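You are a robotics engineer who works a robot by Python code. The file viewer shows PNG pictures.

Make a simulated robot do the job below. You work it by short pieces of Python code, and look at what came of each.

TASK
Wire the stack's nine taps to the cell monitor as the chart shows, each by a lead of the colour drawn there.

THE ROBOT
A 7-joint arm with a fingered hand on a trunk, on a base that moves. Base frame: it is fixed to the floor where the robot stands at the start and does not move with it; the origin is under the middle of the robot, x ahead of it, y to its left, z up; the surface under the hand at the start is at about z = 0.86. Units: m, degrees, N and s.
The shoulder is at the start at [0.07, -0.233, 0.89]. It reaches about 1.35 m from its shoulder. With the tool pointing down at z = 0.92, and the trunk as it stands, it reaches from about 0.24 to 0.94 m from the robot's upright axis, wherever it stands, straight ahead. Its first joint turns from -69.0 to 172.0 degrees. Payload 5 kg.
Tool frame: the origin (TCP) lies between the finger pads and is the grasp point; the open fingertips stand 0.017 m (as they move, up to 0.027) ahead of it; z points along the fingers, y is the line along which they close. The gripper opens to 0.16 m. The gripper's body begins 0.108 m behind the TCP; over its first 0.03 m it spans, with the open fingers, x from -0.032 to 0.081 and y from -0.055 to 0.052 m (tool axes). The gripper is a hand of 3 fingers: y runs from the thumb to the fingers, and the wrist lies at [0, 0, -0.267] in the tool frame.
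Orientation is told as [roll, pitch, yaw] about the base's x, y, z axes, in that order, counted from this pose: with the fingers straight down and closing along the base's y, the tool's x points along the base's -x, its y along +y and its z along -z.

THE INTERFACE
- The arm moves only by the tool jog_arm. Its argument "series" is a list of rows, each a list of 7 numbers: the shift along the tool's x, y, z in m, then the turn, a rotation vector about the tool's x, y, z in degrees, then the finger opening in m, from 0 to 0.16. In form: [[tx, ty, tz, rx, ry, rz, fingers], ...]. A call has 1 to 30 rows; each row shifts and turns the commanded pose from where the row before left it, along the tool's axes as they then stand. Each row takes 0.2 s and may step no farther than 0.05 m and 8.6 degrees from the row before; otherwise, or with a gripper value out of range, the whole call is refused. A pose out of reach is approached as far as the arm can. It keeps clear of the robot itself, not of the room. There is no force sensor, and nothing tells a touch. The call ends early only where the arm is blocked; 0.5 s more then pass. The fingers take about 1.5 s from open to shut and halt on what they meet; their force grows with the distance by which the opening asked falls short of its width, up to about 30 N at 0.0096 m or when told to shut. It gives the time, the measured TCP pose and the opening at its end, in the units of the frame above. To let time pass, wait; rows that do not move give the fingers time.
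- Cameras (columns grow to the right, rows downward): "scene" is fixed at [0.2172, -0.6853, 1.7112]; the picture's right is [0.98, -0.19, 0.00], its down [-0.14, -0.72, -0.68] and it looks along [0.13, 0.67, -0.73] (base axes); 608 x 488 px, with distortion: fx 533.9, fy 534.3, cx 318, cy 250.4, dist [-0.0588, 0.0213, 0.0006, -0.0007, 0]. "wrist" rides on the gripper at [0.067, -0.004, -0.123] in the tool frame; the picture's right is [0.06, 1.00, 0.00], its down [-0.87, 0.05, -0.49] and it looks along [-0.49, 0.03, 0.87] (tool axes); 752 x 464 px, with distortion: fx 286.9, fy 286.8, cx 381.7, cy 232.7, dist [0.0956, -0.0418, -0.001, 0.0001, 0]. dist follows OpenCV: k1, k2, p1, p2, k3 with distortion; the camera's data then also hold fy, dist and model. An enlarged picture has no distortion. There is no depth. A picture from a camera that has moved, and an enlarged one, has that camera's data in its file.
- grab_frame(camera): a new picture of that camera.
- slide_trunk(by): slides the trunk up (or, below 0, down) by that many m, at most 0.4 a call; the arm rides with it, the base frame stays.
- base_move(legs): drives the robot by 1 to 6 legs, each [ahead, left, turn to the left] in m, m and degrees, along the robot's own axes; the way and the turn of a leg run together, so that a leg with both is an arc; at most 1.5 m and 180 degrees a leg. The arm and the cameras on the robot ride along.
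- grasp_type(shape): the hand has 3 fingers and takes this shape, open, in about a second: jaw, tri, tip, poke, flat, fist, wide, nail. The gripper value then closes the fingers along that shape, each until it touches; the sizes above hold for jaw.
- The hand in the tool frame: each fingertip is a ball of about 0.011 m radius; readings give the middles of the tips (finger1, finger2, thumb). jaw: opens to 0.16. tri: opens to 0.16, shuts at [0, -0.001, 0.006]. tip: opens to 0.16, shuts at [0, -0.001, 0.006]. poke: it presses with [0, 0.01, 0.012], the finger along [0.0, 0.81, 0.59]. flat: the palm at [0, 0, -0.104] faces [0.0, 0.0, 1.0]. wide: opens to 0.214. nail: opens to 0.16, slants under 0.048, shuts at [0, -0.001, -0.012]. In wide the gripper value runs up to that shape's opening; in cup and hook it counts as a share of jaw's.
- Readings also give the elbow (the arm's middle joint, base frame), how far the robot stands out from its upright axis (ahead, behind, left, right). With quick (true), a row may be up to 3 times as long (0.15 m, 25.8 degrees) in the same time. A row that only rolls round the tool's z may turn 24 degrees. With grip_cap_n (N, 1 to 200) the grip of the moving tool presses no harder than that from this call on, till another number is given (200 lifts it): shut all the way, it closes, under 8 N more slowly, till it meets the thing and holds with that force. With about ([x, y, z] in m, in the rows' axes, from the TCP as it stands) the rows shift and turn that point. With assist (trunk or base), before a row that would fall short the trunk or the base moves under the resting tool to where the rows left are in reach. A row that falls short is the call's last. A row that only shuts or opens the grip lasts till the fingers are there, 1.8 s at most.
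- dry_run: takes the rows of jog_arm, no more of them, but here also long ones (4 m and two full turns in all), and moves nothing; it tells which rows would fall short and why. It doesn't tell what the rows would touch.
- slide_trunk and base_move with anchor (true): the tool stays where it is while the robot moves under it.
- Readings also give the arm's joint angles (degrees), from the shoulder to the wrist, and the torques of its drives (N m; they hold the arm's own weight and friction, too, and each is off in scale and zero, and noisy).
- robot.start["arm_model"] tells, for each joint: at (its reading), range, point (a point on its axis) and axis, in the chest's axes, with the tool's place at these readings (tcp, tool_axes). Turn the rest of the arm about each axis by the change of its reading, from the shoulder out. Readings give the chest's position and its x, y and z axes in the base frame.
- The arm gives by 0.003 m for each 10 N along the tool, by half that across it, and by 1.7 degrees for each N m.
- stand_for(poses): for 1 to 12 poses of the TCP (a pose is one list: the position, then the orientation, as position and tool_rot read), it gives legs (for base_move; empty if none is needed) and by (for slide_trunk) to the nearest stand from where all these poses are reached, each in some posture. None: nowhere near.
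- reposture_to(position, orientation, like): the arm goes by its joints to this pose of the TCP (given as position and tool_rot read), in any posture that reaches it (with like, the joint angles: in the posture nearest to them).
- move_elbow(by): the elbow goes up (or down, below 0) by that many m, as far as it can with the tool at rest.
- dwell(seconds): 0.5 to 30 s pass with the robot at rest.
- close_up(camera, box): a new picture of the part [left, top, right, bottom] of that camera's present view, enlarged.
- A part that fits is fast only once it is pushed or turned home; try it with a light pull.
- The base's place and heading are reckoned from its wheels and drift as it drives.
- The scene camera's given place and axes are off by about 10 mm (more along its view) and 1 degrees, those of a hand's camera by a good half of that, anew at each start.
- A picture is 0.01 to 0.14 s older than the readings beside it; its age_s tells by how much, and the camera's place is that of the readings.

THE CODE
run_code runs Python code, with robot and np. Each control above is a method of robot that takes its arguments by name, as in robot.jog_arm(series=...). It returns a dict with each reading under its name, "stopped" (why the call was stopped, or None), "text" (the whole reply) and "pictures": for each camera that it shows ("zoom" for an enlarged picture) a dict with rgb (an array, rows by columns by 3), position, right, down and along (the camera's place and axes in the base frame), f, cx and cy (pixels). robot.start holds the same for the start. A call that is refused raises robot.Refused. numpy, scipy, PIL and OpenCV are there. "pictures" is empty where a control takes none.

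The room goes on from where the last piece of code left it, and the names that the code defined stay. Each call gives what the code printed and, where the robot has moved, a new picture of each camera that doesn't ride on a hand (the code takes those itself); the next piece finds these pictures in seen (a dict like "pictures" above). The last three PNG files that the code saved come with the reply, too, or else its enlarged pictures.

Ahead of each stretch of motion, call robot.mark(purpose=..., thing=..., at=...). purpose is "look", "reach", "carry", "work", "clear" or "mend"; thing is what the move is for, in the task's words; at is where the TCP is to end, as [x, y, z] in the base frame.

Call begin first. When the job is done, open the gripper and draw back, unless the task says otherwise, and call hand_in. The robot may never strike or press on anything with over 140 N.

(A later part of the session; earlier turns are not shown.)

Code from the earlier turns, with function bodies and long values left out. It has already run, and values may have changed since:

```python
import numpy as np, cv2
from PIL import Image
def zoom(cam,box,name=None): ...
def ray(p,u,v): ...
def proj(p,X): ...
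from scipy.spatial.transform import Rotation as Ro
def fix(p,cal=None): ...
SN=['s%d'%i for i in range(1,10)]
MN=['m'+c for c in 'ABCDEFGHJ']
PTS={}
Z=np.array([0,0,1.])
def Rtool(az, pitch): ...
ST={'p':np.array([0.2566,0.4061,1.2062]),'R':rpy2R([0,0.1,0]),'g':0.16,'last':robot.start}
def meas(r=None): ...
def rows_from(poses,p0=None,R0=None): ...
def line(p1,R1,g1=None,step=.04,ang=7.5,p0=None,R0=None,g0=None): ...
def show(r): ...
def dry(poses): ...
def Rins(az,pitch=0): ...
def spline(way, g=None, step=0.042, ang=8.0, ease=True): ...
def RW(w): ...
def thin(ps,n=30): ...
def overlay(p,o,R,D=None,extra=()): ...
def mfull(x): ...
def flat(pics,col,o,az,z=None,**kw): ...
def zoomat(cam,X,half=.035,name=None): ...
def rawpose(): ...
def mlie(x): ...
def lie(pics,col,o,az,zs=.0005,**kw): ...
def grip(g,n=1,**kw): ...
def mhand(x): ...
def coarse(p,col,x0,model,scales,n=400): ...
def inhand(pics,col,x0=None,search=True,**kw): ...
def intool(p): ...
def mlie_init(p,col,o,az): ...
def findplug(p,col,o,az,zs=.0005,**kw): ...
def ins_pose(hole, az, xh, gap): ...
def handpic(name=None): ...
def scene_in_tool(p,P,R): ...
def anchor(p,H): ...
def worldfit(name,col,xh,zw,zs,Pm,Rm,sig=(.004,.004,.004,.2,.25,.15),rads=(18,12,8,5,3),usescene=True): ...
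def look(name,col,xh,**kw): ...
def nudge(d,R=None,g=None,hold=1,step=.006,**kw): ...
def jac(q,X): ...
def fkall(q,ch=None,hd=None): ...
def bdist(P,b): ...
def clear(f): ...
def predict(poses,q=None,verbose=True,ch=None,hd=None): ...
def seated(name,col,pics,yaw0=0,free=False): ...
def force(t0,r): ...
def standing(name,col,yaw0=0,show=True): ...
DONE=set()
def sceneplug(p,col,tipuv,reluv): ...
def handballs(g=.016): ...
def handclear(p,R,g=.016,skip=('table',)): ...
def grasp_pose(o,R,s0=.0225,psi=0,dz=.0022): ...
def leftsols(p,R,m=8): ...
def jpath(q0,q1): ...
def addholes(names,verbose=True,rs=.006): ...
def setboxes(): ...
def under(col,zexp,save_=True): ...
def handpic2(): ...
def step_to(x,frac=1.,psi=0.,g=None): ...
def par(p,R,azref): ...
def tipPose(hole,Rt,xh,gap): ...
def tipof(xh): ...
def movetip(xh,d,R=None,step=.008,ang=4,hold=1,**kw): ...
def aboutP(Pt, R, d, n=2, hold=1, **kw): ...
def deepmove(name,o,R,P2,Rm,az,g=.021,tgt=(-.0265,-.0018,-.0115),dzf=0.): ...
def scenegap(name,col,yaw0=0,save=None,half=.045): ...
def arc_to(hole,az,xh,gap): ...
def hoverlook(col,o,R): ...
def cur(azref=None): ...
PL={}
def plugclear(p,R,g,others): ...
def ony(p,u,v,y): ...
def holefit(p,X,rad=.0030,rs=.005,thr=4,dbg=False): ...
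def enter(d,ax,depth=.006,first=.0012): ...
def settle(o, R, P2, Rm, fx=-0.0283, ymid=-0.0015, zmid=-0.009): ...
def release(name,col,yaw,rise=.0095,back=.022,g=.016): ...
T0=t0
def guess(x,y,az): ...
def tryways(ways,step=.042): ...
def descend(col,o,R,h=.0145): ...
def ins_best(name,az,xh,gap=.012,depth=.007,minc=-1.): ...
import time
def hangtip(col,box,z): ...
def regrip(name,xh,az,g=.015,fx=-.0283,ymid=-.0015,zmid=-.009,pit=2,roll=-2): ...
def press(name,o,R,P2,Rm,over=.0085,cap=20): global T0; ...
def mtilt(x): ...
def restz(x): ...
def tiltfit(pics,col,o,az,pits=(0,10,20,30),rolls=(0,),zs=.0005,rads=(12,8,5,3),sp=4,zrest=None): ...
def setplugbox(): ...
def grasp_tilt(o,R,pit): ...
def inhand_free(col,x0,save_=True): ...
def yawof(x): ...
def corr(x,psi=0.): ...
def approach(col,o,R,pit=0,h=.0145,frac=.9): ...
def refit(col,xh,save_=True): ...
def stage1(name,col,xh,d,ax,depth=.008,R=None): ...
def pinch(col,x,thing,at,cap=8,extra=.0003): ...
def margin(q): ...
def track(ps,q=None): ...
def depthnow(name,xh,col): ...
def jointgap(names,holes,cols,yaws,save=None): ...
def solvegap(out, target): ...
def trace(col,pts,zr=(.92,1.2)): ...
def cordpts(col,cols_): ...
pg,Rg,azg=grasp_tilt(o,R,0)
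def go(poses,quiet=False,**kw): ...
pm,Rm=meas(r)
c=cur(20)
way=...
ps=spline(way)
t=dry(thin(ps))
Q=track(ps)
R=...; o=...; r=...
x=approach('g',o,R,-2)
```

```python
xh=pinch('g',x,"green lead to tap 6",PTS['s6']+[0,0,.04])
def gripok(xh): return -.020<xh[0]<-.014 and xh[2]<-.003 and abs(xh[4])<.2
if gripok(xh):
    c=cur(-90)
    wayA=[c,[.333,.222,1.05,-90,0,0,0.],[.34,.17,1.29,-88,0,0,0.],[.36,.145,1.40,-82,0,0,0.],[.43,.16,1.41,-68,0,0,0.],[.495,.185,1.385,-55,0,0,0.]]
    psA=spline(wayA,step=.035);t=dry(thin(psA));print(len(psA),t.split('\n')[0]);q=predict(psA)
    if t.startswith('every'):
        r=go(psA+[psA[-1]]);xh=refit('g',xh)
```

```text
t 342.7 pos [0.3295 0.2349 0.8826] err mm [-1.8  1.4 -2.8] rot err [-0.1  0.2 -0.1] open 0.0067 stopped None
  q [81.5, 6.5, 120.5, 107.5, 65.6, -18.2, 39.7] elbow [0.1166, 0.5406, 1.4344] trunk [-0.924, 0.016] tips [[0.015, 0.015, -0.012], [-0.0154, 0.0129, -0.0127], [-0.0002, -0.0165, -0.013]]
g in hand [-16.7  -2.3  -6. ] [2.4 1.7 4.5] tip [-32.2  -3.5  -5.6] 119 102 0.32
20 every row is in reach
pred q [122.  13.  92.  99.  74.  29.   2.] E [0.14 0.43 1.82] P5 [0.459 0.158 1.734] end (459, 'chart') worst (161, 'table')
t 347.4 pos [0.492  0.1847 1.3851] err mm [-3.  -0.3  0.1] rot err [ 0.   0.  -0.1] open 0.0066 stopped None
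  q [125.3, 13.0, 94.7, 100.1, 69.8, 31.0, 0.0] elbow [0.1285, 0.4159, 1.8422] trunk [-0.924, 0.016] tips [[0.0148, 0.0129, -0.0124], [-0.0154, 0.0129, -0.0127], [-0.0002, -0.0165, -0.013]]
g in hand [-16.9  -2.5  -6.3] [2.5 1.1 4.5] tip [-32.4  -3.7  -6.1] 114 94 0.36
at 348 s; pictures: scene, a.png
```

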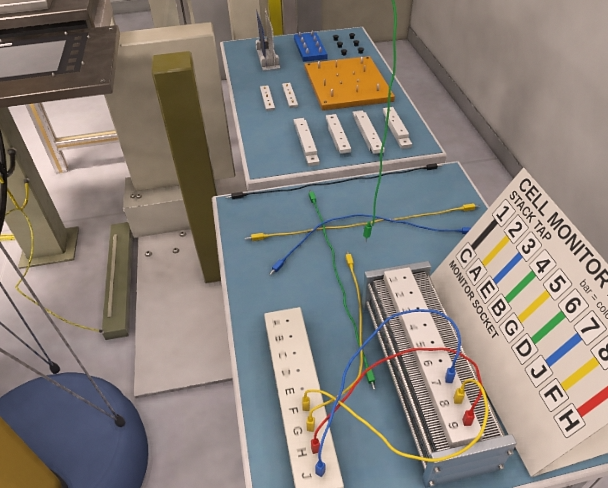

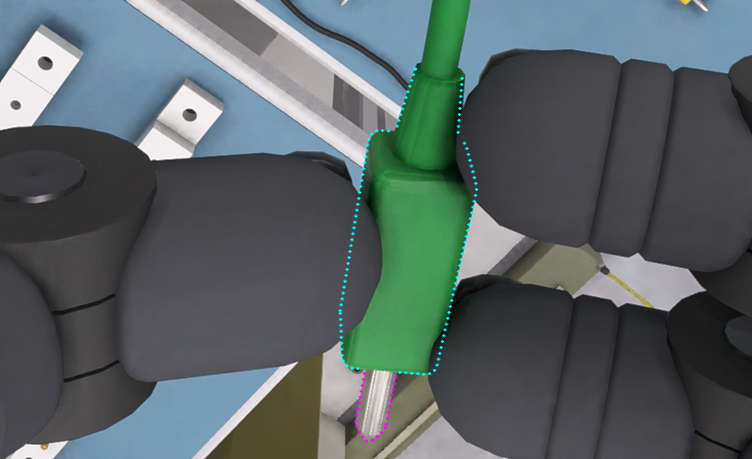

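```python
for i in range(6):
    h=hangtip('g',[345,180,410,250],.945);time.sleep(.15)
print(h)
Rh=Rins(150,3.5)@Ro.from_rotvec([0,0,np.radians(-4.5)]).as_matrix()
ph=PTS['s6']+Z*.013-Rh@tipof(xh)+[0,.003,0.001];e=par(ph,Rh,-30);print(ph,handclear(ph-[0,.003,.020],Rh,.007))
c=cur(-55);dx=.53-h[0];dy=.13-h[1];print(dx,dy)
wayB=[c,[c[0]+dx,c[1]+dy,1.33,-53,2,-2,0.],[.495,.07,1.265,-52,24,-40,0.],[.495,-.04,1.15,-46,58,-45,0.],[.503,-.125,1.04,-33,83,-12,0.],[ph[0],-.19,1.021,-30,86.5,-4.5,0.],e[:6]+[0.]]
psB=spline(wayB,step=.03);t=dry(thin(psB));print(len(psB),t.split('\n')[0]);Q=track(psB);print(np.round(Q[-1]),round(min(margin(q) for q in Q)),min(clear(fkall(q)) for q in Q),min(handclear(p_,R_,.007)[0][1] for p_,R_,_ in psB));predict([(ph-[0,0,.022],Rh)],Q[-1])
```

```text
[0.5521 0.1315 0.945 ]
[ 0.5082 -0.2686  1.0167] [('strip', 2.0), ('s7', 6.2), ('stack', 16.0)]
-0.022064033435341468 -0.001532767846663896
24 every row is in reach
[ 31.   7. 121. 101. -29. -19.  59.] 15 (48, 'monitor') 8.7
pred q [ 30.   7. 122.  98. -29. -16.  59.] E [-0.    0.29  1.05] P5 [ 0.204 -0.079  0.993] end (31, 'monitor') worst (31, 'monitor')
at 353 s; pictures: scene
```

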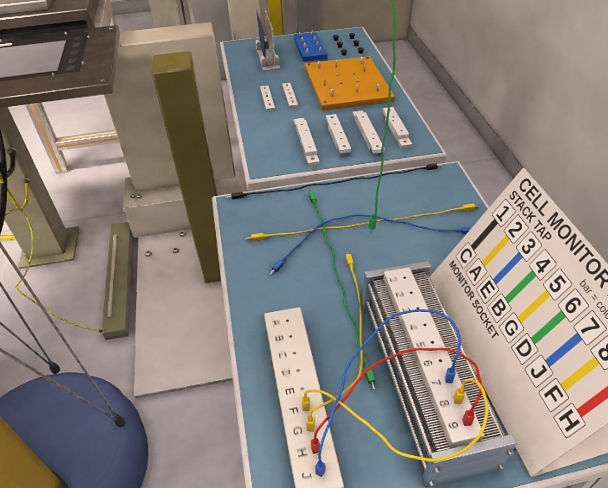

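```python
for i in range(10):
    print(hangtip('g',[345,180,420,255],.945));time.sleep(.05)
z=zoom('scene',[320,170,440,266],'b.png')
```

```text
[0.5246 0.1799 0.945 ]
[0.4962 0.0843 0.945 ]
[0.5189 0.0634 0.945 ]
[0.5497 0.1422 0.945 ]
[0.5292 0.1743 0.945 ]
[0.4956 0.1003 0.945 ]
[0.5099 0.0623 0.945 ]
[0.5442 0.1258 0.945 ]
[0.5385 0.1746 0.945 ]
[0.4987 0.105  0.945 ]
at 359 s; pictures: b.png
```

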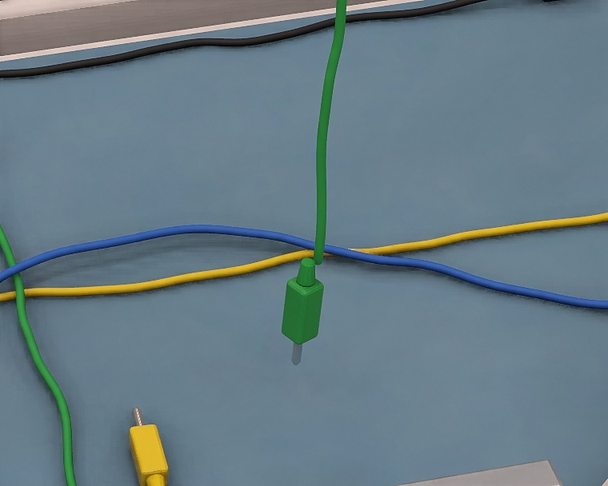

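```python
def touchdown(xy,az,z0=1.321):
    c=cur(az);Rt=Rtool(az,0);P=[]
    zs_=[z for z in (1.385,1.358,1.336) if z<c[2]-.012]+[z0+.004,z0-.003,z0-.011]
    for i,z in enumerate(zs_):
        s=min(1,(i+1)/3);P.append((np.r_[np.array(c[:2])*(1-s)+np.array(xy)*s,z],ST['R']@Ro.from_rotvec(Ro.from_matrix(ST['R'].T@Rt).as_rotvec()*s).as_matrix(),0.))
    return P,[*P[-1][0],az,0,0,0.]
P,w0=touchdown([.5,.198],-54)
wayB=[w0,[.497,.08,1.25,-52,24,-40,0.],[.495,-.04,1.145,-46,58,-45,0.],[.503,-.125,1.04,-33,83,-12,0.],[ph[0],-.19,1.021,-30,86.5,-4.5,0.],e[:6]+[0.]]
psB=P+spline(wayB,step=.03);t=dry(thin(psB));print(len(psB),t.split('\n')[0]);Q=track(psB);print(np.round(Q[-1]),round(min(margin(q) for q in Q)),min(clear(fkall(q)) for q in Q))
if t.startswith('every') and Q[-1][5]>-60:
    robot.mark(purpose="carry",thing="green lead to tap 6",at=[float(v) for v in ph])
    r=go(psB);print(clear(fkall(np.array(r['joint angles']))))
    xh,d,ax=look('s6','g',xh,sig=(.001,.001,.001,.1,.05,.1))
```

```text
28 every row is in reach
[ 31.   7. 121. 101. -29. -19.  59.] 15 (48, 'monitor')
t 367.0 pos [ 0.5051 -0.2689  1.0158] err mm [-3.1 -0.3 -0.9] rot err [-0.1 -0.2 -0. ] open 0.0058 stopped None
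  q [33.9, 9.2, 124.5, 100.5, -32.4, -19.4, 57.0] elbow [0.0186, 0.3019, 1.0659] trunk [-0.924, 0.016] tips [[0.0145, 0.0125, -0.0121], [-0.0154, 0.0129, -0.0127], [-0.0002, -0.0165, -0.013]]
(48, 'monitor')
hand [-18.2  -3.8  -6.5] [ 4.6 -3.4  9.1] (wrist only [-17.3  -3.8  -6.9] [1.9 1.1 8.1] ) 85 81 0.27 anchor [ 0.5 -1.6  1.2] sd [0.2 0.1 0.3]
tip-hole mm [-2.1  3.  11.2] front-hole [-1.1  0.9 26.6] lean deg [ 3.7 -7.4] tcp [ 0.506  -0.2715  1.0151]
at 368 s; pictures: scene, a.png, b.png
```

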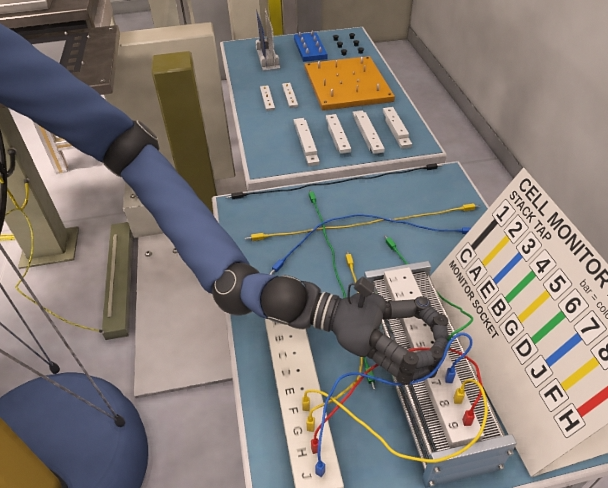

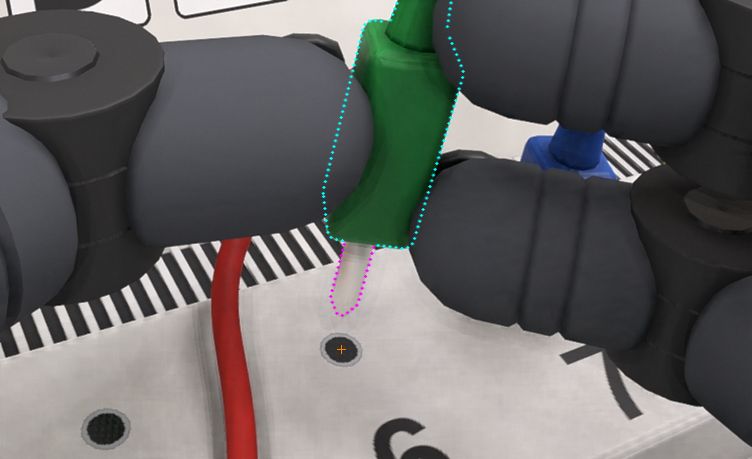

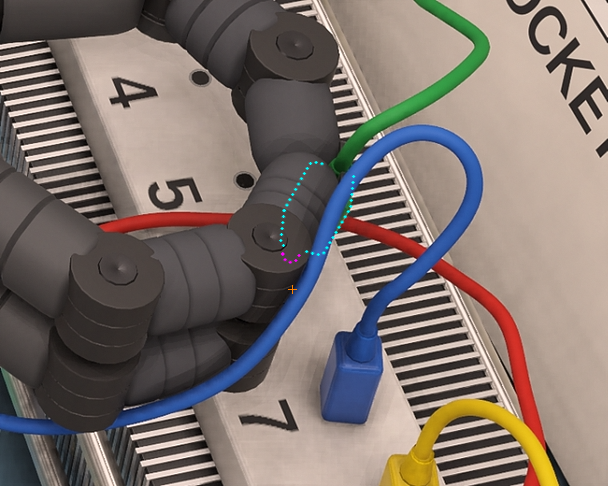

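```python
_,Rt=ins_best('s6',150,xh,depth=.0055)
r=movetip(xh,-d+[0,0,.0035],Rt,quiet=True)
xh,d,ax=look('s6','g',xh,sig=(.001,.001,.0007,.1,.05,.1))
```

```text
tilt 4.3 pitch -0.5 roll -6.0 [('strip', -1.1), ('s7', 5.5), ('stack', 12.9)]
hand [-18.2  -3.7  -6.6] [ 4.5 -4.1  9.2] (wrist only [-18.2  -3.7  -6.6] [ 4.6 -4.2  9.3] ) 90 83 0.28 anchor [-0.4 -2.6  1.4] sd [0.1 0.1 0.2]
tip-hole mm [-0.7 -0.2  2.2] front-hole [-0.2 -1.5 17.7] lean deg [ 1.6 -4.8] tcp [ 0.5062 -0.2729  1.0067]
at 369 s; pictures: scene, a.png, b.png
```

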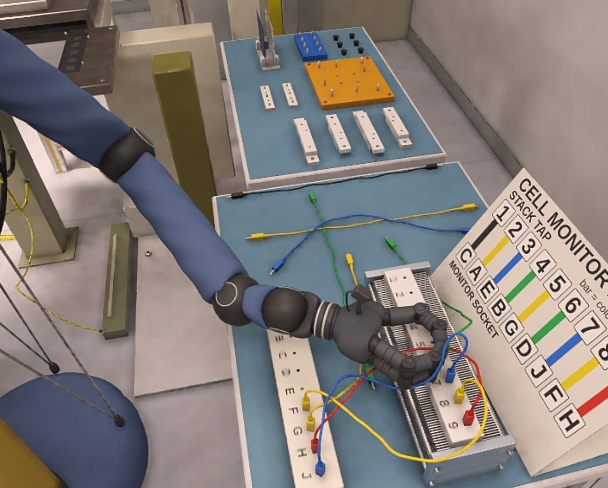

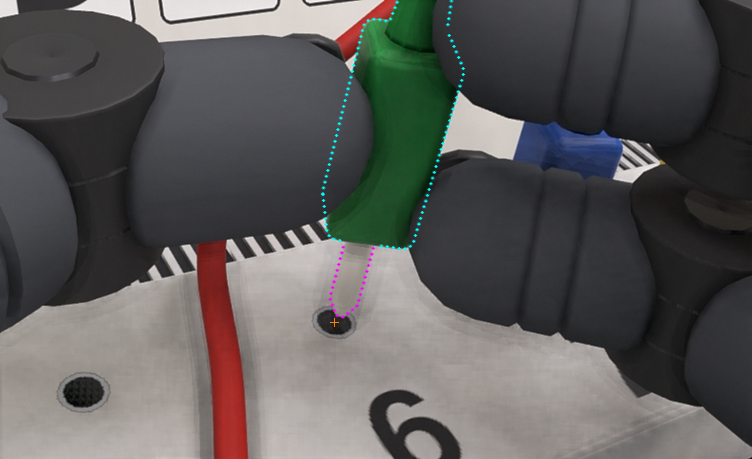

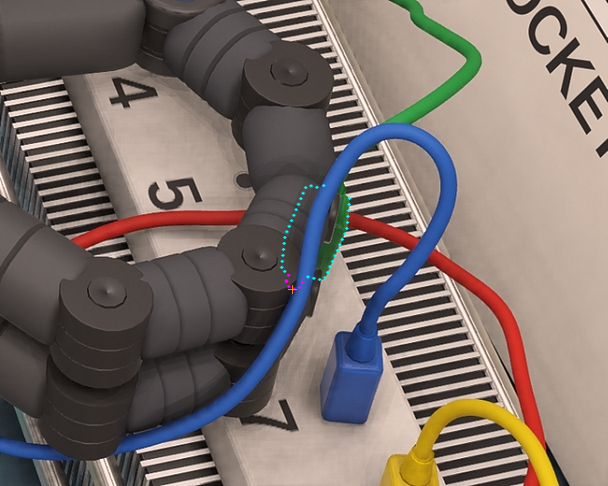

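```python
robot.mark(purpose="work",thing="green plug into tap 6",at=[.506,-.27,.998])
r=enter(d,ax,depth=.008);xh2,d2=depthnow('s6',xh,'g')
```

```text
t 369.7 pos [ 0.5065 -0.2696  1.    ] err mm [-2.7 -0.8  0.5] rot err [-0.1 -0.2 -0.3] open 0.0057 stopped None
  q [32.1, 8.8, 125.1, 96.6, -34.2, -12.2, 55.7] elbow [0.0077, 0.2929, 1.0586] trunk [-0.924, 0.016] tips [[0.0145, 0.0125, -0.0121], [-0.0154, 0.0129, -0.0127], [-0.0003, -0.0149, -0.013]]
  force on hand N [-2.2  0.   3.2]
hand [-18.1  -3.2  -6.6] [ 4.1 -4.2  8. ] tip-hole [-0.  -0.6 -4.9] lean [ 2.2 -3.6] anchor [ 0.1 -2.6  1. ] 53 49
at 370 s; pictures: scene, a.png
```

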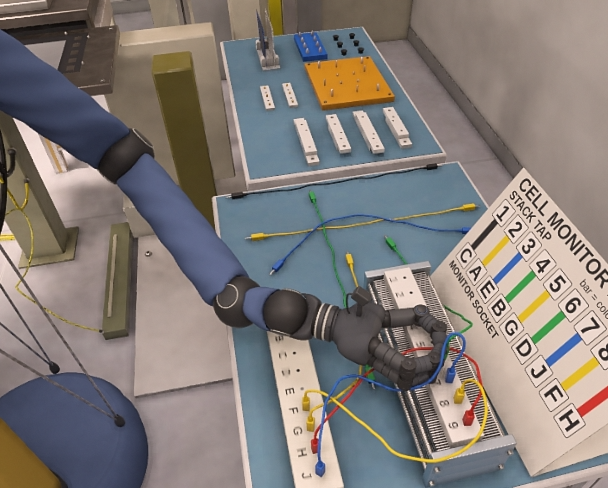

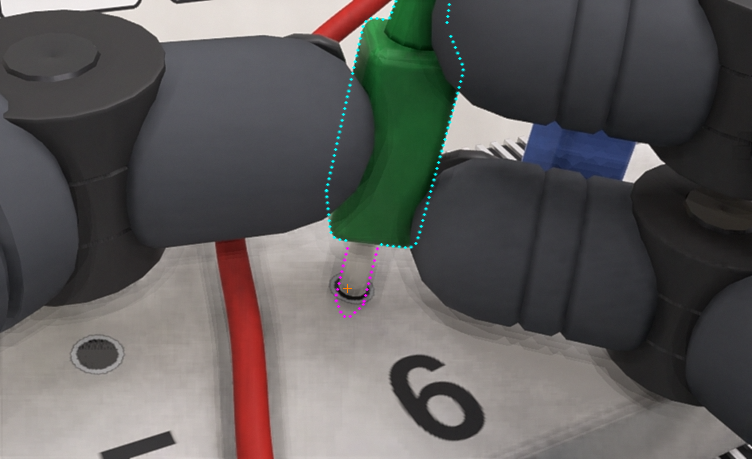

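```python
t0=ST['last']['joint torques'];r=nudge([-.0005,.0005,-.0028],hold=0,quiet=True);force(t0,r)
r=go(regrip('s6',xh2,150,fx=-.029,ymid=-.0007,zmid=-.008,pit=4,roll=-2))
o,R,P2,Rm=standing('s6','g',-25);dd=settle(o,R,P2,Rm);print(dd,clear(fkall(np.array(r['joint angles']))))
```

```text
force on hand N [ 0.3 -0.2  1.1]
move [ 3.2 -1.6 10.1] [('s7', 1.6), ('strip', 10.2)]
t 371.7 pos [ 0.5092 -0.2699  1.0046] err mm [-2.6 -0.1 -2.2] rot err [-0.   0.1  0. ] open 0.0161 stopped None
  q [33.8, 9.6, 124.7, 99.3, -31.9, -19.5, 58.6] elbow [0.0168, 0.2998, 1.0676] trunk [-0.924, 0.016] tips [[0.0152, 0.0179, -0.012], [-0.015, 0.0176, -0.0126], [0.0001, -0.02, -0.0137]]
s6 gap mm 8.59 yaw -23 tilt [1.4 2.6] off [-0.06 -0.08] 115 106 0.3 sd 0.22
anchors [[0.6, -2.6, 1.0], [0.3, -1.7, 1.2]] plug in tool [-26.6  -2.   -7.7] [6.5 1.1 1.9] tcp [ 0.5099 -0.2725  1.0052]
[ 0.0008 -0.0007  0.0016] (42, 'monitor')
at 372 s; pictures: scene, a.png, b.png
```

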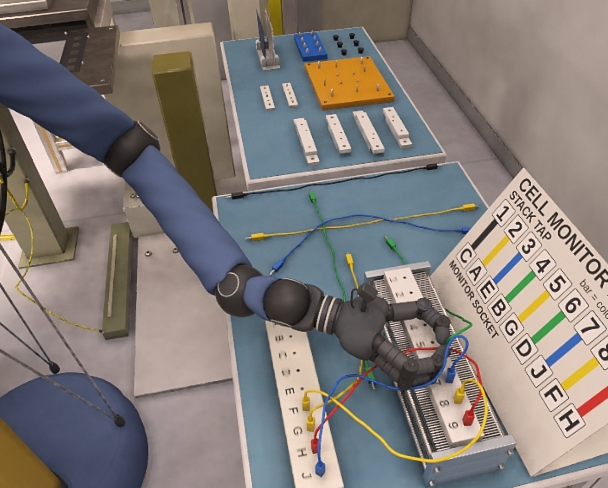

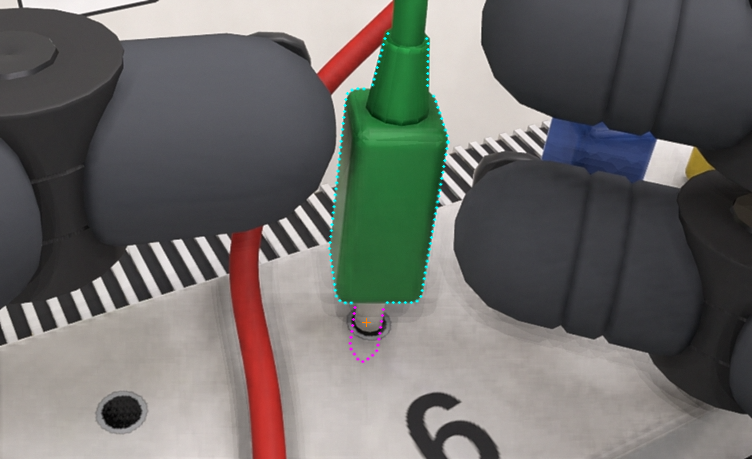

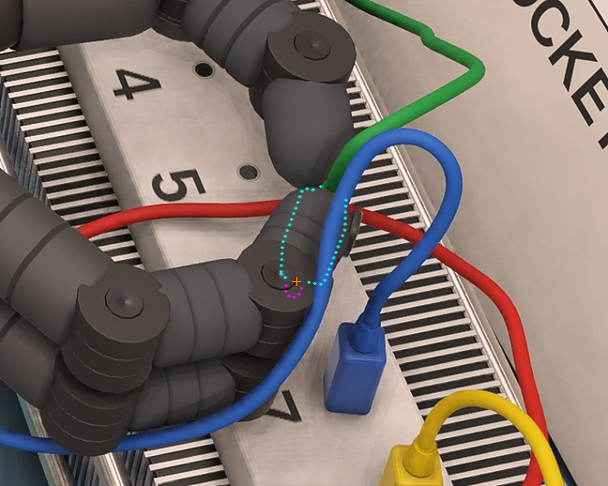

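```python
def standing(name,col,yaw0=0,show=True,own=True):
    H=PTS[name];zw=handpic();Pm,Rm=rawpose();zs=zoomat('scene',H+[0,0,.018],.035)
    N=SN if name[0]=='s' else MN;i=N.index(name);sh=[]
    for j in (i-1,i+1)+((i,) if own else ()):
        if 0<=j<9 and (N[j] not in DONE or j==i):
            u=proj(zw,PTS[N[j]])[0]
            if 20<u[0]<730 and 20<u[1]<440:
                h=holefit(zw,PTS[N[j]])
                if h is not None and h[1]>(.85 if j!=i else .7):
                    o,d=ray(zw,*h[0]);sh.append((PTS[N[j]]-o)-((PTS[N[j]]-o)@d)*d)
    e=sh[0] if sh else np.array([.0004,-.0019,.0009]);a=dict(zw);a['position']=zw['position']+e
    o,R=seated(name,col,[a,zs],yaw0,free=True);P2=Pm+e
    print('anchors',np.round(np.array(sh)*1000,1).tolist(),'plug in tool',np.round(Rm.T@(o-P2)*1000,1),np.round(np.degrees(Ro.from_matrix(Rm.T@R).as_rotvec()),1),'tcp',P2)
    Image.fromarray(overlay(a,o,R,extra=[H])).save('a.png')
    if show: Image.fromarray(overlay(zs,o,R,extra=[H])).save('b.png')
    return o,R,P2,Rm
def release(name,col,yaw,rise=.0135,back=.022,g=.016):
    r=nudge([0,0,rise],hold=0,quiet=True);force(T0,r)
    p0=ST['p'].copy();Rr=ST['R'];bk=-Rr[:,2]*[1,1,0];pe=p0+bk*back+[0,0,.008]
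    robot.mark(purpose="clear",thing="plug in "+("tap " if name[0]=='s' else "socket ")+name[1],at=[float(v) for v in pe])
    r=go([(p0+[0,0,-.001],Rr,.008),(p0+[0,0,.000],Rr,g),(p0+bk*.008+[0,0,.003],Rr,g),(pe,Rr,g)],quiet=True)
    return standing(name,col,yaw,own=False)
F,tr=press('s6',o,R,P2,Rm,over=.012)
```

```text
t 375.3 pos [ 0.5099 -0.2711  0.9982] err mm [-1.5 -1.4 10.4] rot err [-0.3 -0.2  0. ] open 0.0029 stopped None
  q [33.6, 9.9, 125.2, 97.9, -32.4, -18.3, 58.0] elbow [0.0217, 0.2963, 1.0637] trunk [-0.924, 0.016] tips [[0.0142, 0.0075, -0.0117], [-0.0147, 0.0126, -0.0116], [0.0005, -0.0153, -0.0133]]
  force on hand N [-3.   2.9 25.1]
gap 8.6 travel [-4.4 -1.6 -8.9]
at 375 s; pictures: scene, c.png
```

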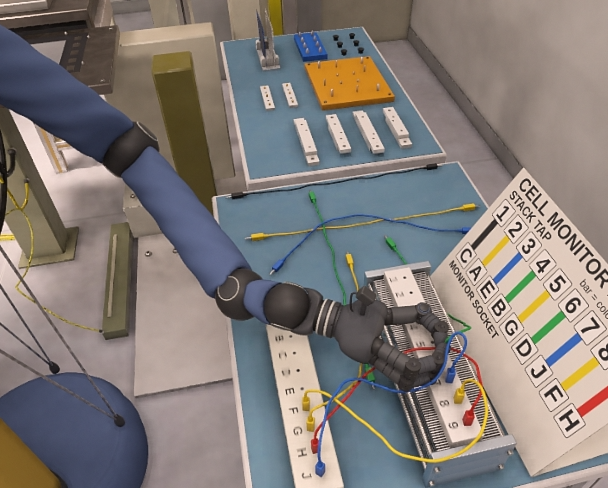

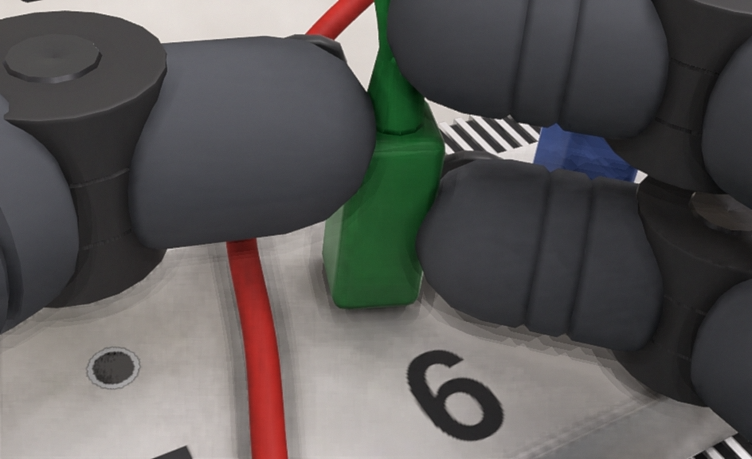

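```python
o,R,P2,Rm=release('s6','g',-20,rise=.014)
z=zoom('scene',[330,215,430,295],'c.png')
```

```text
force on hand N [-2.1 -1.  -0.8]
s6 gap mm 0.27 yaw -20 tilt [0.4 0.9] off [ 0.02 -0.03] 113 107 0.28 sd 0.15
anchors [[-0.3, -2.5, 0.5]] plug in tool [-35.4  -3.7  15.2] [10.   3.3  1.6] tcp [ 0.4897 -0.2624  1.0072]
at 377 s; pictures: scene, a.png, b.png, c.png
```

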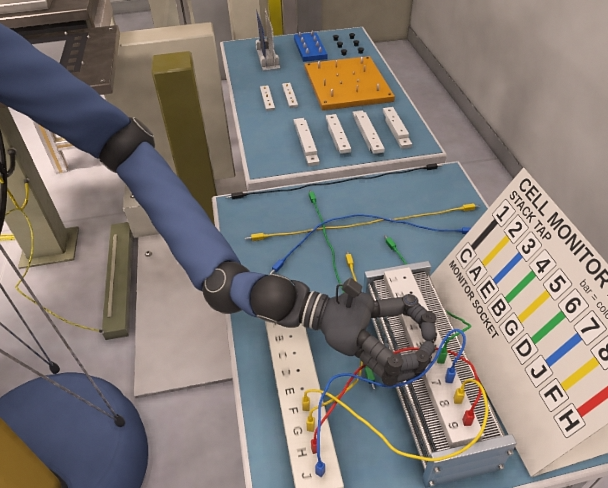

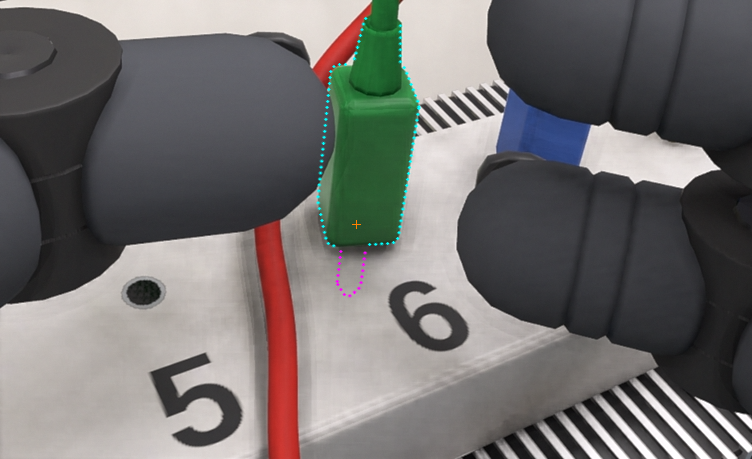

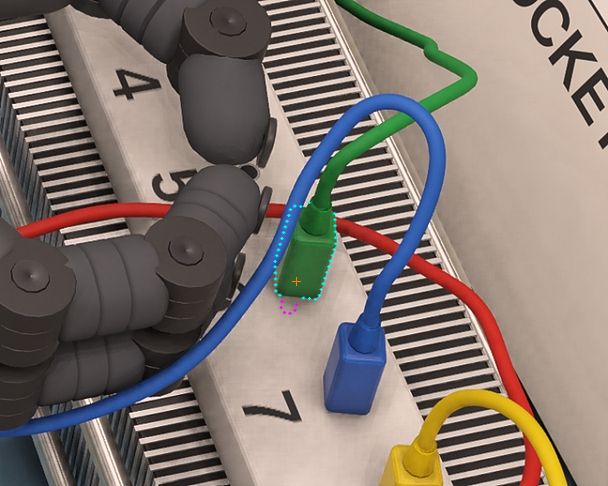

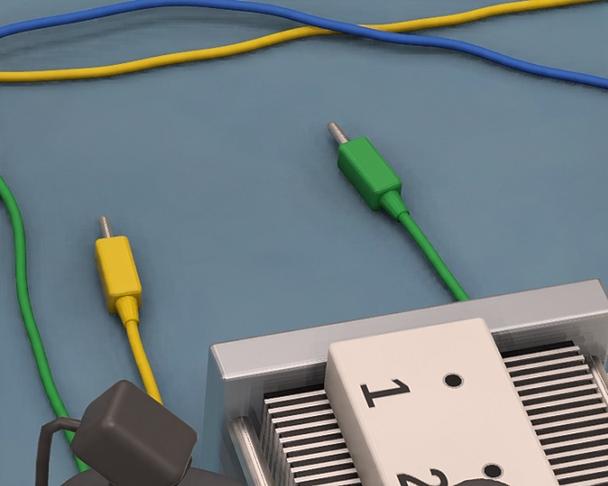

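```python
DONE.add('s6');setplugbox()
zs=fix(z);PL['Y2b']=sceneplug(zs,'y',(103,217),(131,320));PL['G1b']=sceneplug(zs,'g',(331,124),(402,215))
o,R=PL['Y2b'];pg,Rg,azg=grasp_tilt(o,R,-2);print(pg,azg,handclear(pg,Rg,.019))
c=cur(-30)
way=[c,[.455,-.205,1.035,-32,83,-1,.018],[.43,-.07,1.10,-58,52,0,.019],[.44,.055,1.02,-88,10,0,.019],[pg[0],pg[1],.925,azg,-2,0,.019]]
ps=spline(way);t=dry(thin(ps));print(len(ps),t.split('\n')[0]);Q=track(ps);print(np.round(Q[-1]),round(min(margin(q) for q in Q)),min(clear(fkall(q)) for q in Q))
if t.startswith('every') and Q[-1][5]>-60:
    robot.mark(purpose="reach",thing="yellow lead's free plug, for tap 5",at=[float(v) for v in pg])
    r=go(ps);o,R=hoverlook('y',o,R);z=zoom('scene',[340,270,510,406],'b.png')
```

```text
y front [0.4429 0.0848 0.8666] az -93.3 pitch 0.5 79 79 0.21
g front [0.5408 0.1128 0.8666] az -77.9 pitch 0.8 82 79 0.26
[0.4409 0.0681 0.8611] -93.26720495860307 [('stack', 24.3), ('strip', 44.3), ('monitor', 118.4)]
17 every row is in reach
[ 99.  36. 129.  99.  47.   0.  23.] 18 (78, 'monitor')
t 381.2 pos [0.4403 0.0687 0.9249] err mm [-0.6  0.6 -0.1] rot err [-0.   0.  -0.1] open 0.0179 stopped None
  q [84.9, 27.1, 118.3, 97.8, 66.4, -9.2, 31.1] elbow [0.2548, 0.3964, 1.4739] trunk [-0.924, 0.016] tips [[0.0147, 0.02, -0.0119], [-0.015, 0.0199, -0.0122], [0.0002, -0.021, -0.0132]]
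y front [0.4431 0.0861 0.8667] az -93.4 pitch 0.6 125 120 0.38
at 381 s; pictures: scene, a.png, b.png
```

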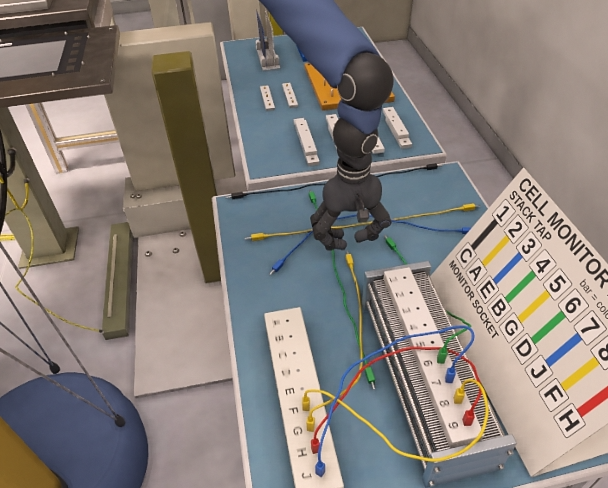

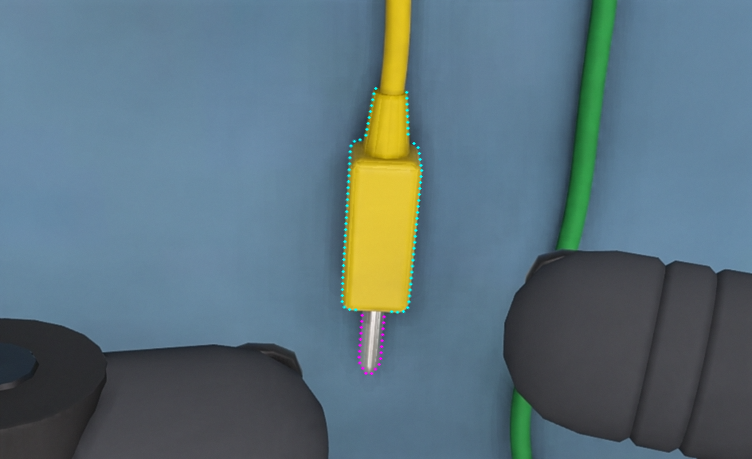

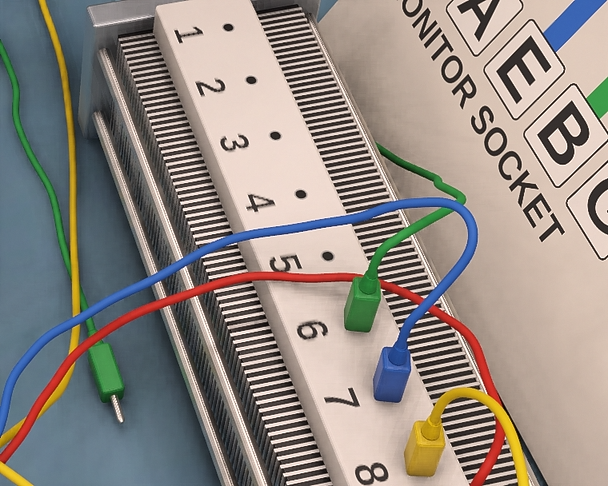

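```python
def step_to(x,frac=1.,psi=0.,g=None,lat=.7):
    d,yaw=corr(x,psi);d[2]*=frac;d[:2]*=lat
    R=ST['R']@Ro.from_rotvec([0,0,np.radians(yaw if abs(yaw)>1.2 else 0)]).as_matrix()
    return go(line(ST['p']+ST['R']@d,R,g,step=.007),quiet=True)
x=approach('y',o,R,-2)
```

```text
y in hand [-19.5   0.3  10.1] [-1.   2.2  0.1] 139 125 0.38
corr [-2.5  1.3 15.1] 0.1
y in hand [-17.7   0.1  -4. ] [-1.1  1.7  0.1] 150 138 0.36
corr [-0.7  1.1  1. ] 0.1 None
at 383 s; pictures: scene, a.png
```

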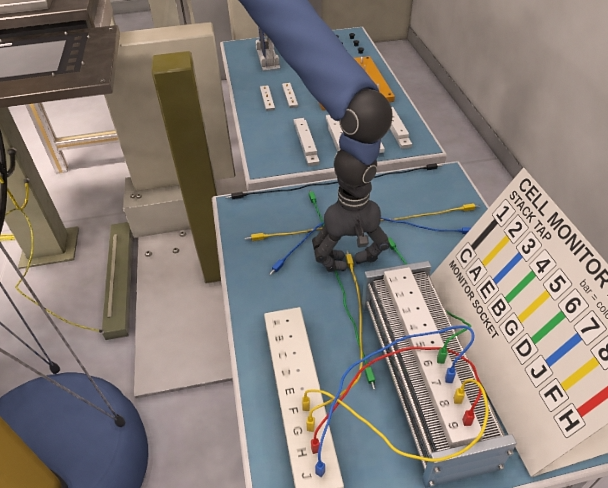

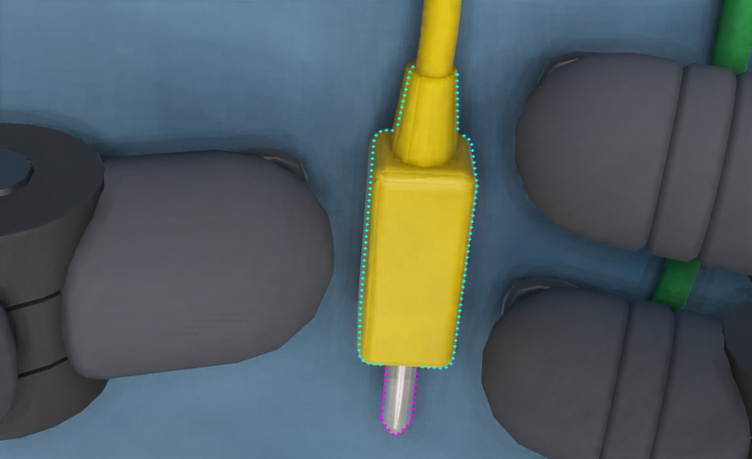

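```python
xh=pinch('y',x,"yellow lead to tap 5",PTS['s5']+[0,0,.04])
Rh=Rins(150,3)@Ro.from_rotvec([0,0,np.radians(-5)]).as_matrix()
ph=PTS['s5']+Z*.013-Rh@tipof(xh)+[0,.003,0.001];e=par(ph,Rh,-30);print(ph,handclear(ph-[0,.003,.020],Rh,.007))
c=cur(-93)
way=[c,[.428,.04,1.0,-97,20,0,0.],[.40,-.06,1.125,-100,52,0,0.],[.41,-.15,1.145,-90,74,0,0.],[.465,-.165,1.075,-58,84,-2,0.],[.502,-.18,1.027,-37,86,-4,0.],e[:6]+[0.]]
ps=spline(way,step=.032);t=dry(thin(ps));print(len(ps),t.split('\n')[0]);Q=track(ps);print(np.round(Q[-1]),round(min(margin(q) for q in Q)),min(clear(fkall(q)) for q in Q),min(handclear(p_,R_,.007)[0][1] for p_,R_,_ in ps));predict([(ph-[0,0,.022],Rh)],Q[-1])
```

```text
t 386.0 pos [0.44   0.0699 0.8844] err mm [-0.7  1.6 -2.3] rot err [ 0.  0. -0.] open 0.0069 stopped None
  q [81.8, 27.8, 121.7, 94.7, 64.3, -10.8, 33.1] elbow [0.2528, 0.3869, 1.4489] trunk [-0.924, 0.016] tips [[0.0153, 0.0127, -0.0111], [-0.0148, 0.0129, -0.0127], [-0.0003, -0.0162, -0.014]]
y in hand [-16.4  -2.3  -6.3] [2.  1.  4.3] tip [-32.   -3.5  -6. ] 113 95 0.36
[ 0.5082 -0.232   1.0163] [('strip', 1.0), ('s6', 6.5), ('stack', 15.0)]
22 every row is in reach
[ 16.  -2. 101. 103.  -9. -13.  71.] 18 (49, 'stack') 9.0
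pred q [ 16.  -2. 102. 101.  -9. -11.  71.] E [-0.13  0.22  0.99] P5 [ 0.199 -0.048  0.996] end (33, 'stack') worst (33, 'stack')
at 386 s; pictures: scene, a.png
```

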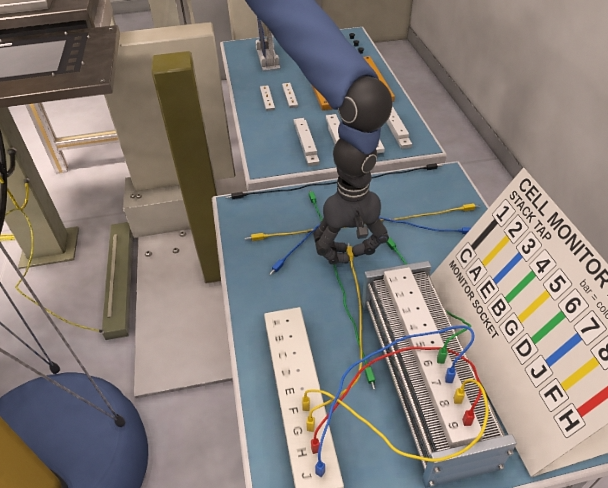

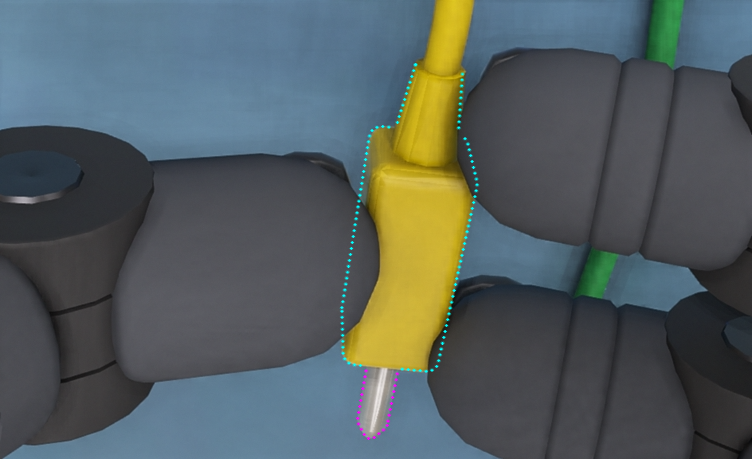

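```python
robot.mark(purpose="carry",thing="yellow lead to tap 5",at=[float(v) for v in ph])
r=go(ps);print(clear(fkall(np.array(r['joint angles']))))
xh,d,ax=look('s5','y',xh,sig=(.001,.001,.001,.1,.05,.1))
```

```text
t 391.0 pos [ 0.5072 -0.2344  1.0162] err mm [-1.  -2.4 -0.1] rot err [-0.2  0.1 -0.1] open 0.0073 stopped None
  q [17.4, -0.9, 102.3, 102.7, -9.6, -13.5, 69.7] elbow [-0.1217, 0.2357, 0.9946] trunk [-0.924, 0.016] tips [[0.0151, 0.013, -0.0119], [-0.0148, 0.0129, -0.0127], [-0.0003, -0.0162, -0.014]]
(52, 'stack')
hand [-16.1  -2.5  -5.6] [1.3 2.5 4.5] (wrist only [-16.2  -2.5  -5.6] [1.5 2.4 4.5] ) 97 88 0.27 anchor [ 0.3 -1.5  1. ] sd [0.2 0.1 0.2]
tip-hole mm [ 0.5 -1.5 12.9] front-hole [ 0.7 -1.5 28.5] lean deg [0.7 0.2] tcp [ 0.5076 -0.2362  1.0149]
at 391 s; pictures: scene, a.png, b.png
```

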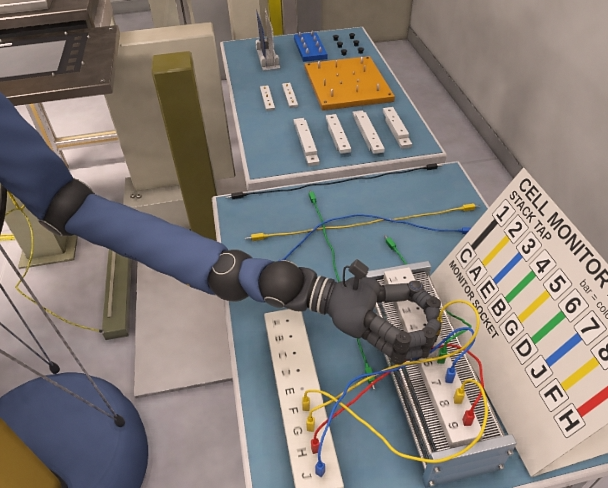

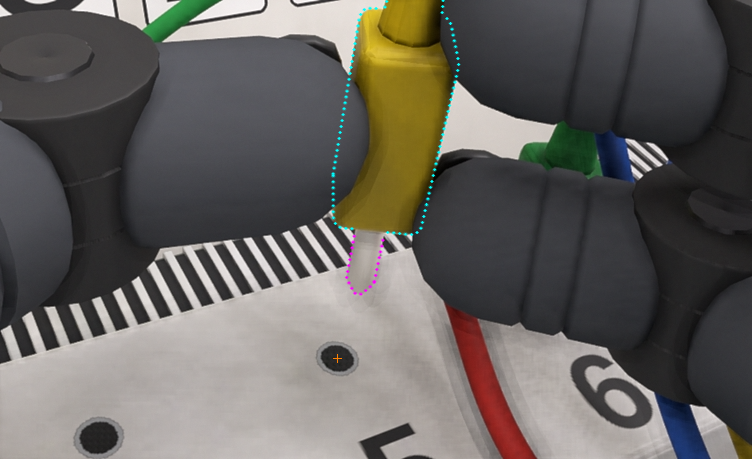

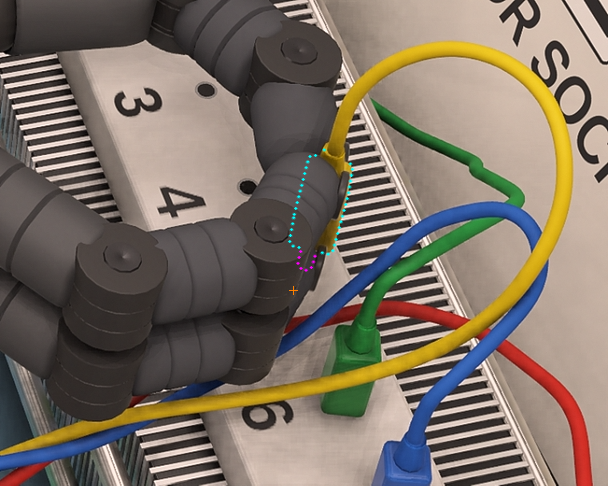

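```python
Rt=Rins(148,6)@Ro.from_rotvec([0,0,np.radians(-8)]).as_matrix()
print(handclear(PTS['s5']-Z*.006-Rt@tipof(xh),Rt,.007))
r=movetip(xh,-d+[0,0,.003],Rt,quiet=True)
xh,d,ax=look('s5','y',xh,sig=(.001,.001,.0007,.1,.05,.1))
```

```text
[('strip', 0.8), ('s6', 7.5), ('stack', 14.8)]
hand [-15.9  -2.5  -5.8] [1.  2.7 4.4] (wrist only [-16.2  -2.5  -5.5] [1.4 2.3 4.5] ) 86 75 0.31 anchor [-0.3 -2.   1.1] sd [0.2 0.1 0.2]
tip-hole mm [0.3 1.6 2.2] front-hole [ 1.5  1.9 17.7] lean deg [4.4 1. ] tcp [ 0.5095 -0.233   1.0037]
at 392 s; pictures: scene, a.png, b.png
```

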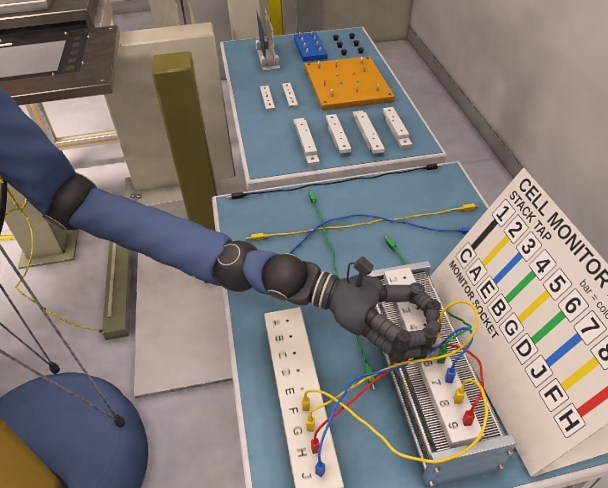

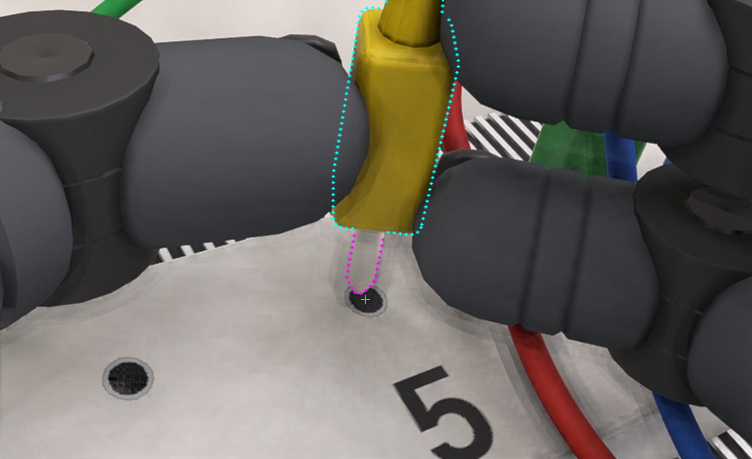

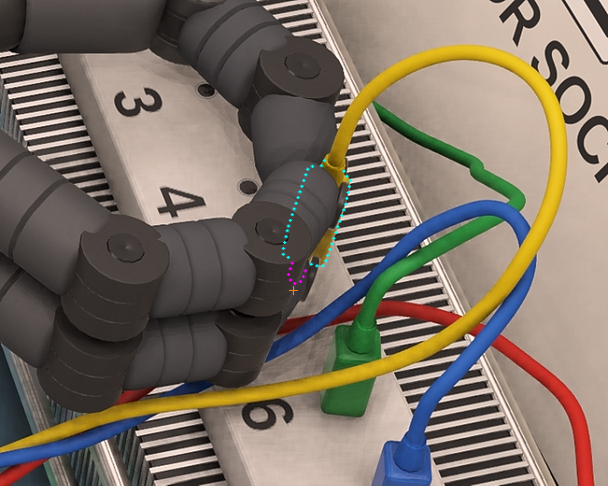

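```python
robot.mark(purpose="work",thing="yellow plug into tap 5",at=[.509,-.234,.996])
r=enter(d*[1,.8,1],ax,depth=.0075);xh2,d2=depthnow('s5',xh,'y')
```

```text
t 393.1 pos [ 0.5073 -0.2309  0.9964] err mm [-1.7  0.6  0.1] rot err [ 0.2 -0.2 -0.3] open 0.0073 stopped None
  q [18.5, -1.0, 101.5, 102.0, -5.6, -14.9, 65.1] elbow [-0.1191, 0.2447, 0.9967] trunk [-0.924, 0.016] tips [[0.0151, 0.013, -0.0119], [-0.0148, 0.0129, -0.0127], [-0.0003, -0.0162, -0.014]]
  force on hand N [-0.5  0.5  2.9]
hand [-15.   -2.4  -5.7] [1.7 2.6 4.2] tip-hole [-1.9  1.3 -3.4] lean [4.7 1.1] anchor [ 0.1 -2.6  1. ] 48 43
at 393 s; pictures: scene, a.png
```

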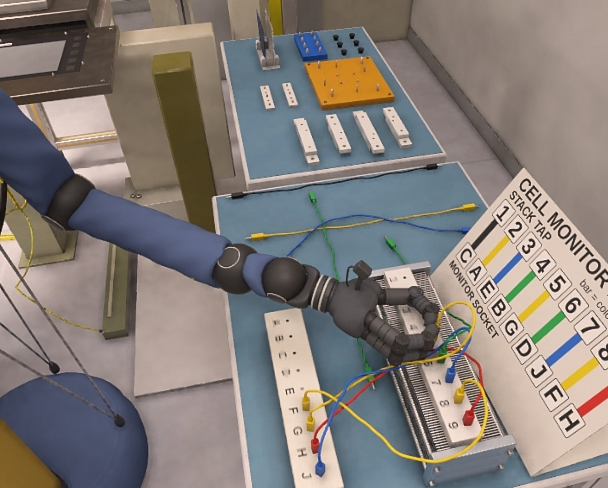

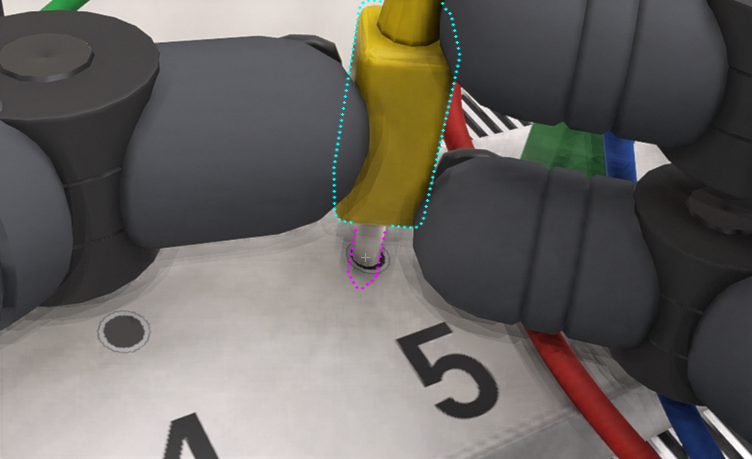

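```python
t0=ST['last']['joint torques'];r=nudge([-.0003,0,-.002],hold=0,quiet=True);force(t0,r)
r=go(regrip('s5',xh2,148,fx=-.030,ymid=-.0007,zmid=-.008,pit=6,roll=-5))
o,R,P2,Rm=standing('s5','y',-28);dd=settle(o,R,P2,Rm);print(dd,clear(fkall(np.array(r['joint angles']))))
```

```text
force on hand N [-2.2  1.8  2.8]
move [ 3.4 -0.  14.6] [('s6', 5.6), ('strip', 16.6)]
t 394.9 pos [ 0.511  -0.231   1.0064] err mm [-1.1  0.6 -2.5] rot err [-0.1  0.1 -0.1] open 0.0151 stopped None
  q [19.1, -0.4, 101.8, 102.7, -6.1, -16.3, 67.3] elbow [-0.1147, 0.2451, 1.0027] trunk [-0.924, 0.016] tips [[0.0154, 0.0182, -0.0121], [-0.0145, 0.0176, -0.0112], [-0.0001, -0.019, -0.0132]]
s5 gap mm 9.81 yaw -36 tilt [-2.6  1.9] off [-0.09 -0.19] 111 84 0.5 sd 0.53
anchors [[0.9, -3.2, 1.5], [0.4, -2.7, 1.8]] plug in tool [-27.9  -1.   -7. ] [-3.9  5.8  2. ] tcp [ 0.5113 -0.2343  1.0073]
[-0.0006 -0.0009  0.0005] (47, 'stack')
at 395 s; pictures: scene, a.png, b.png
```

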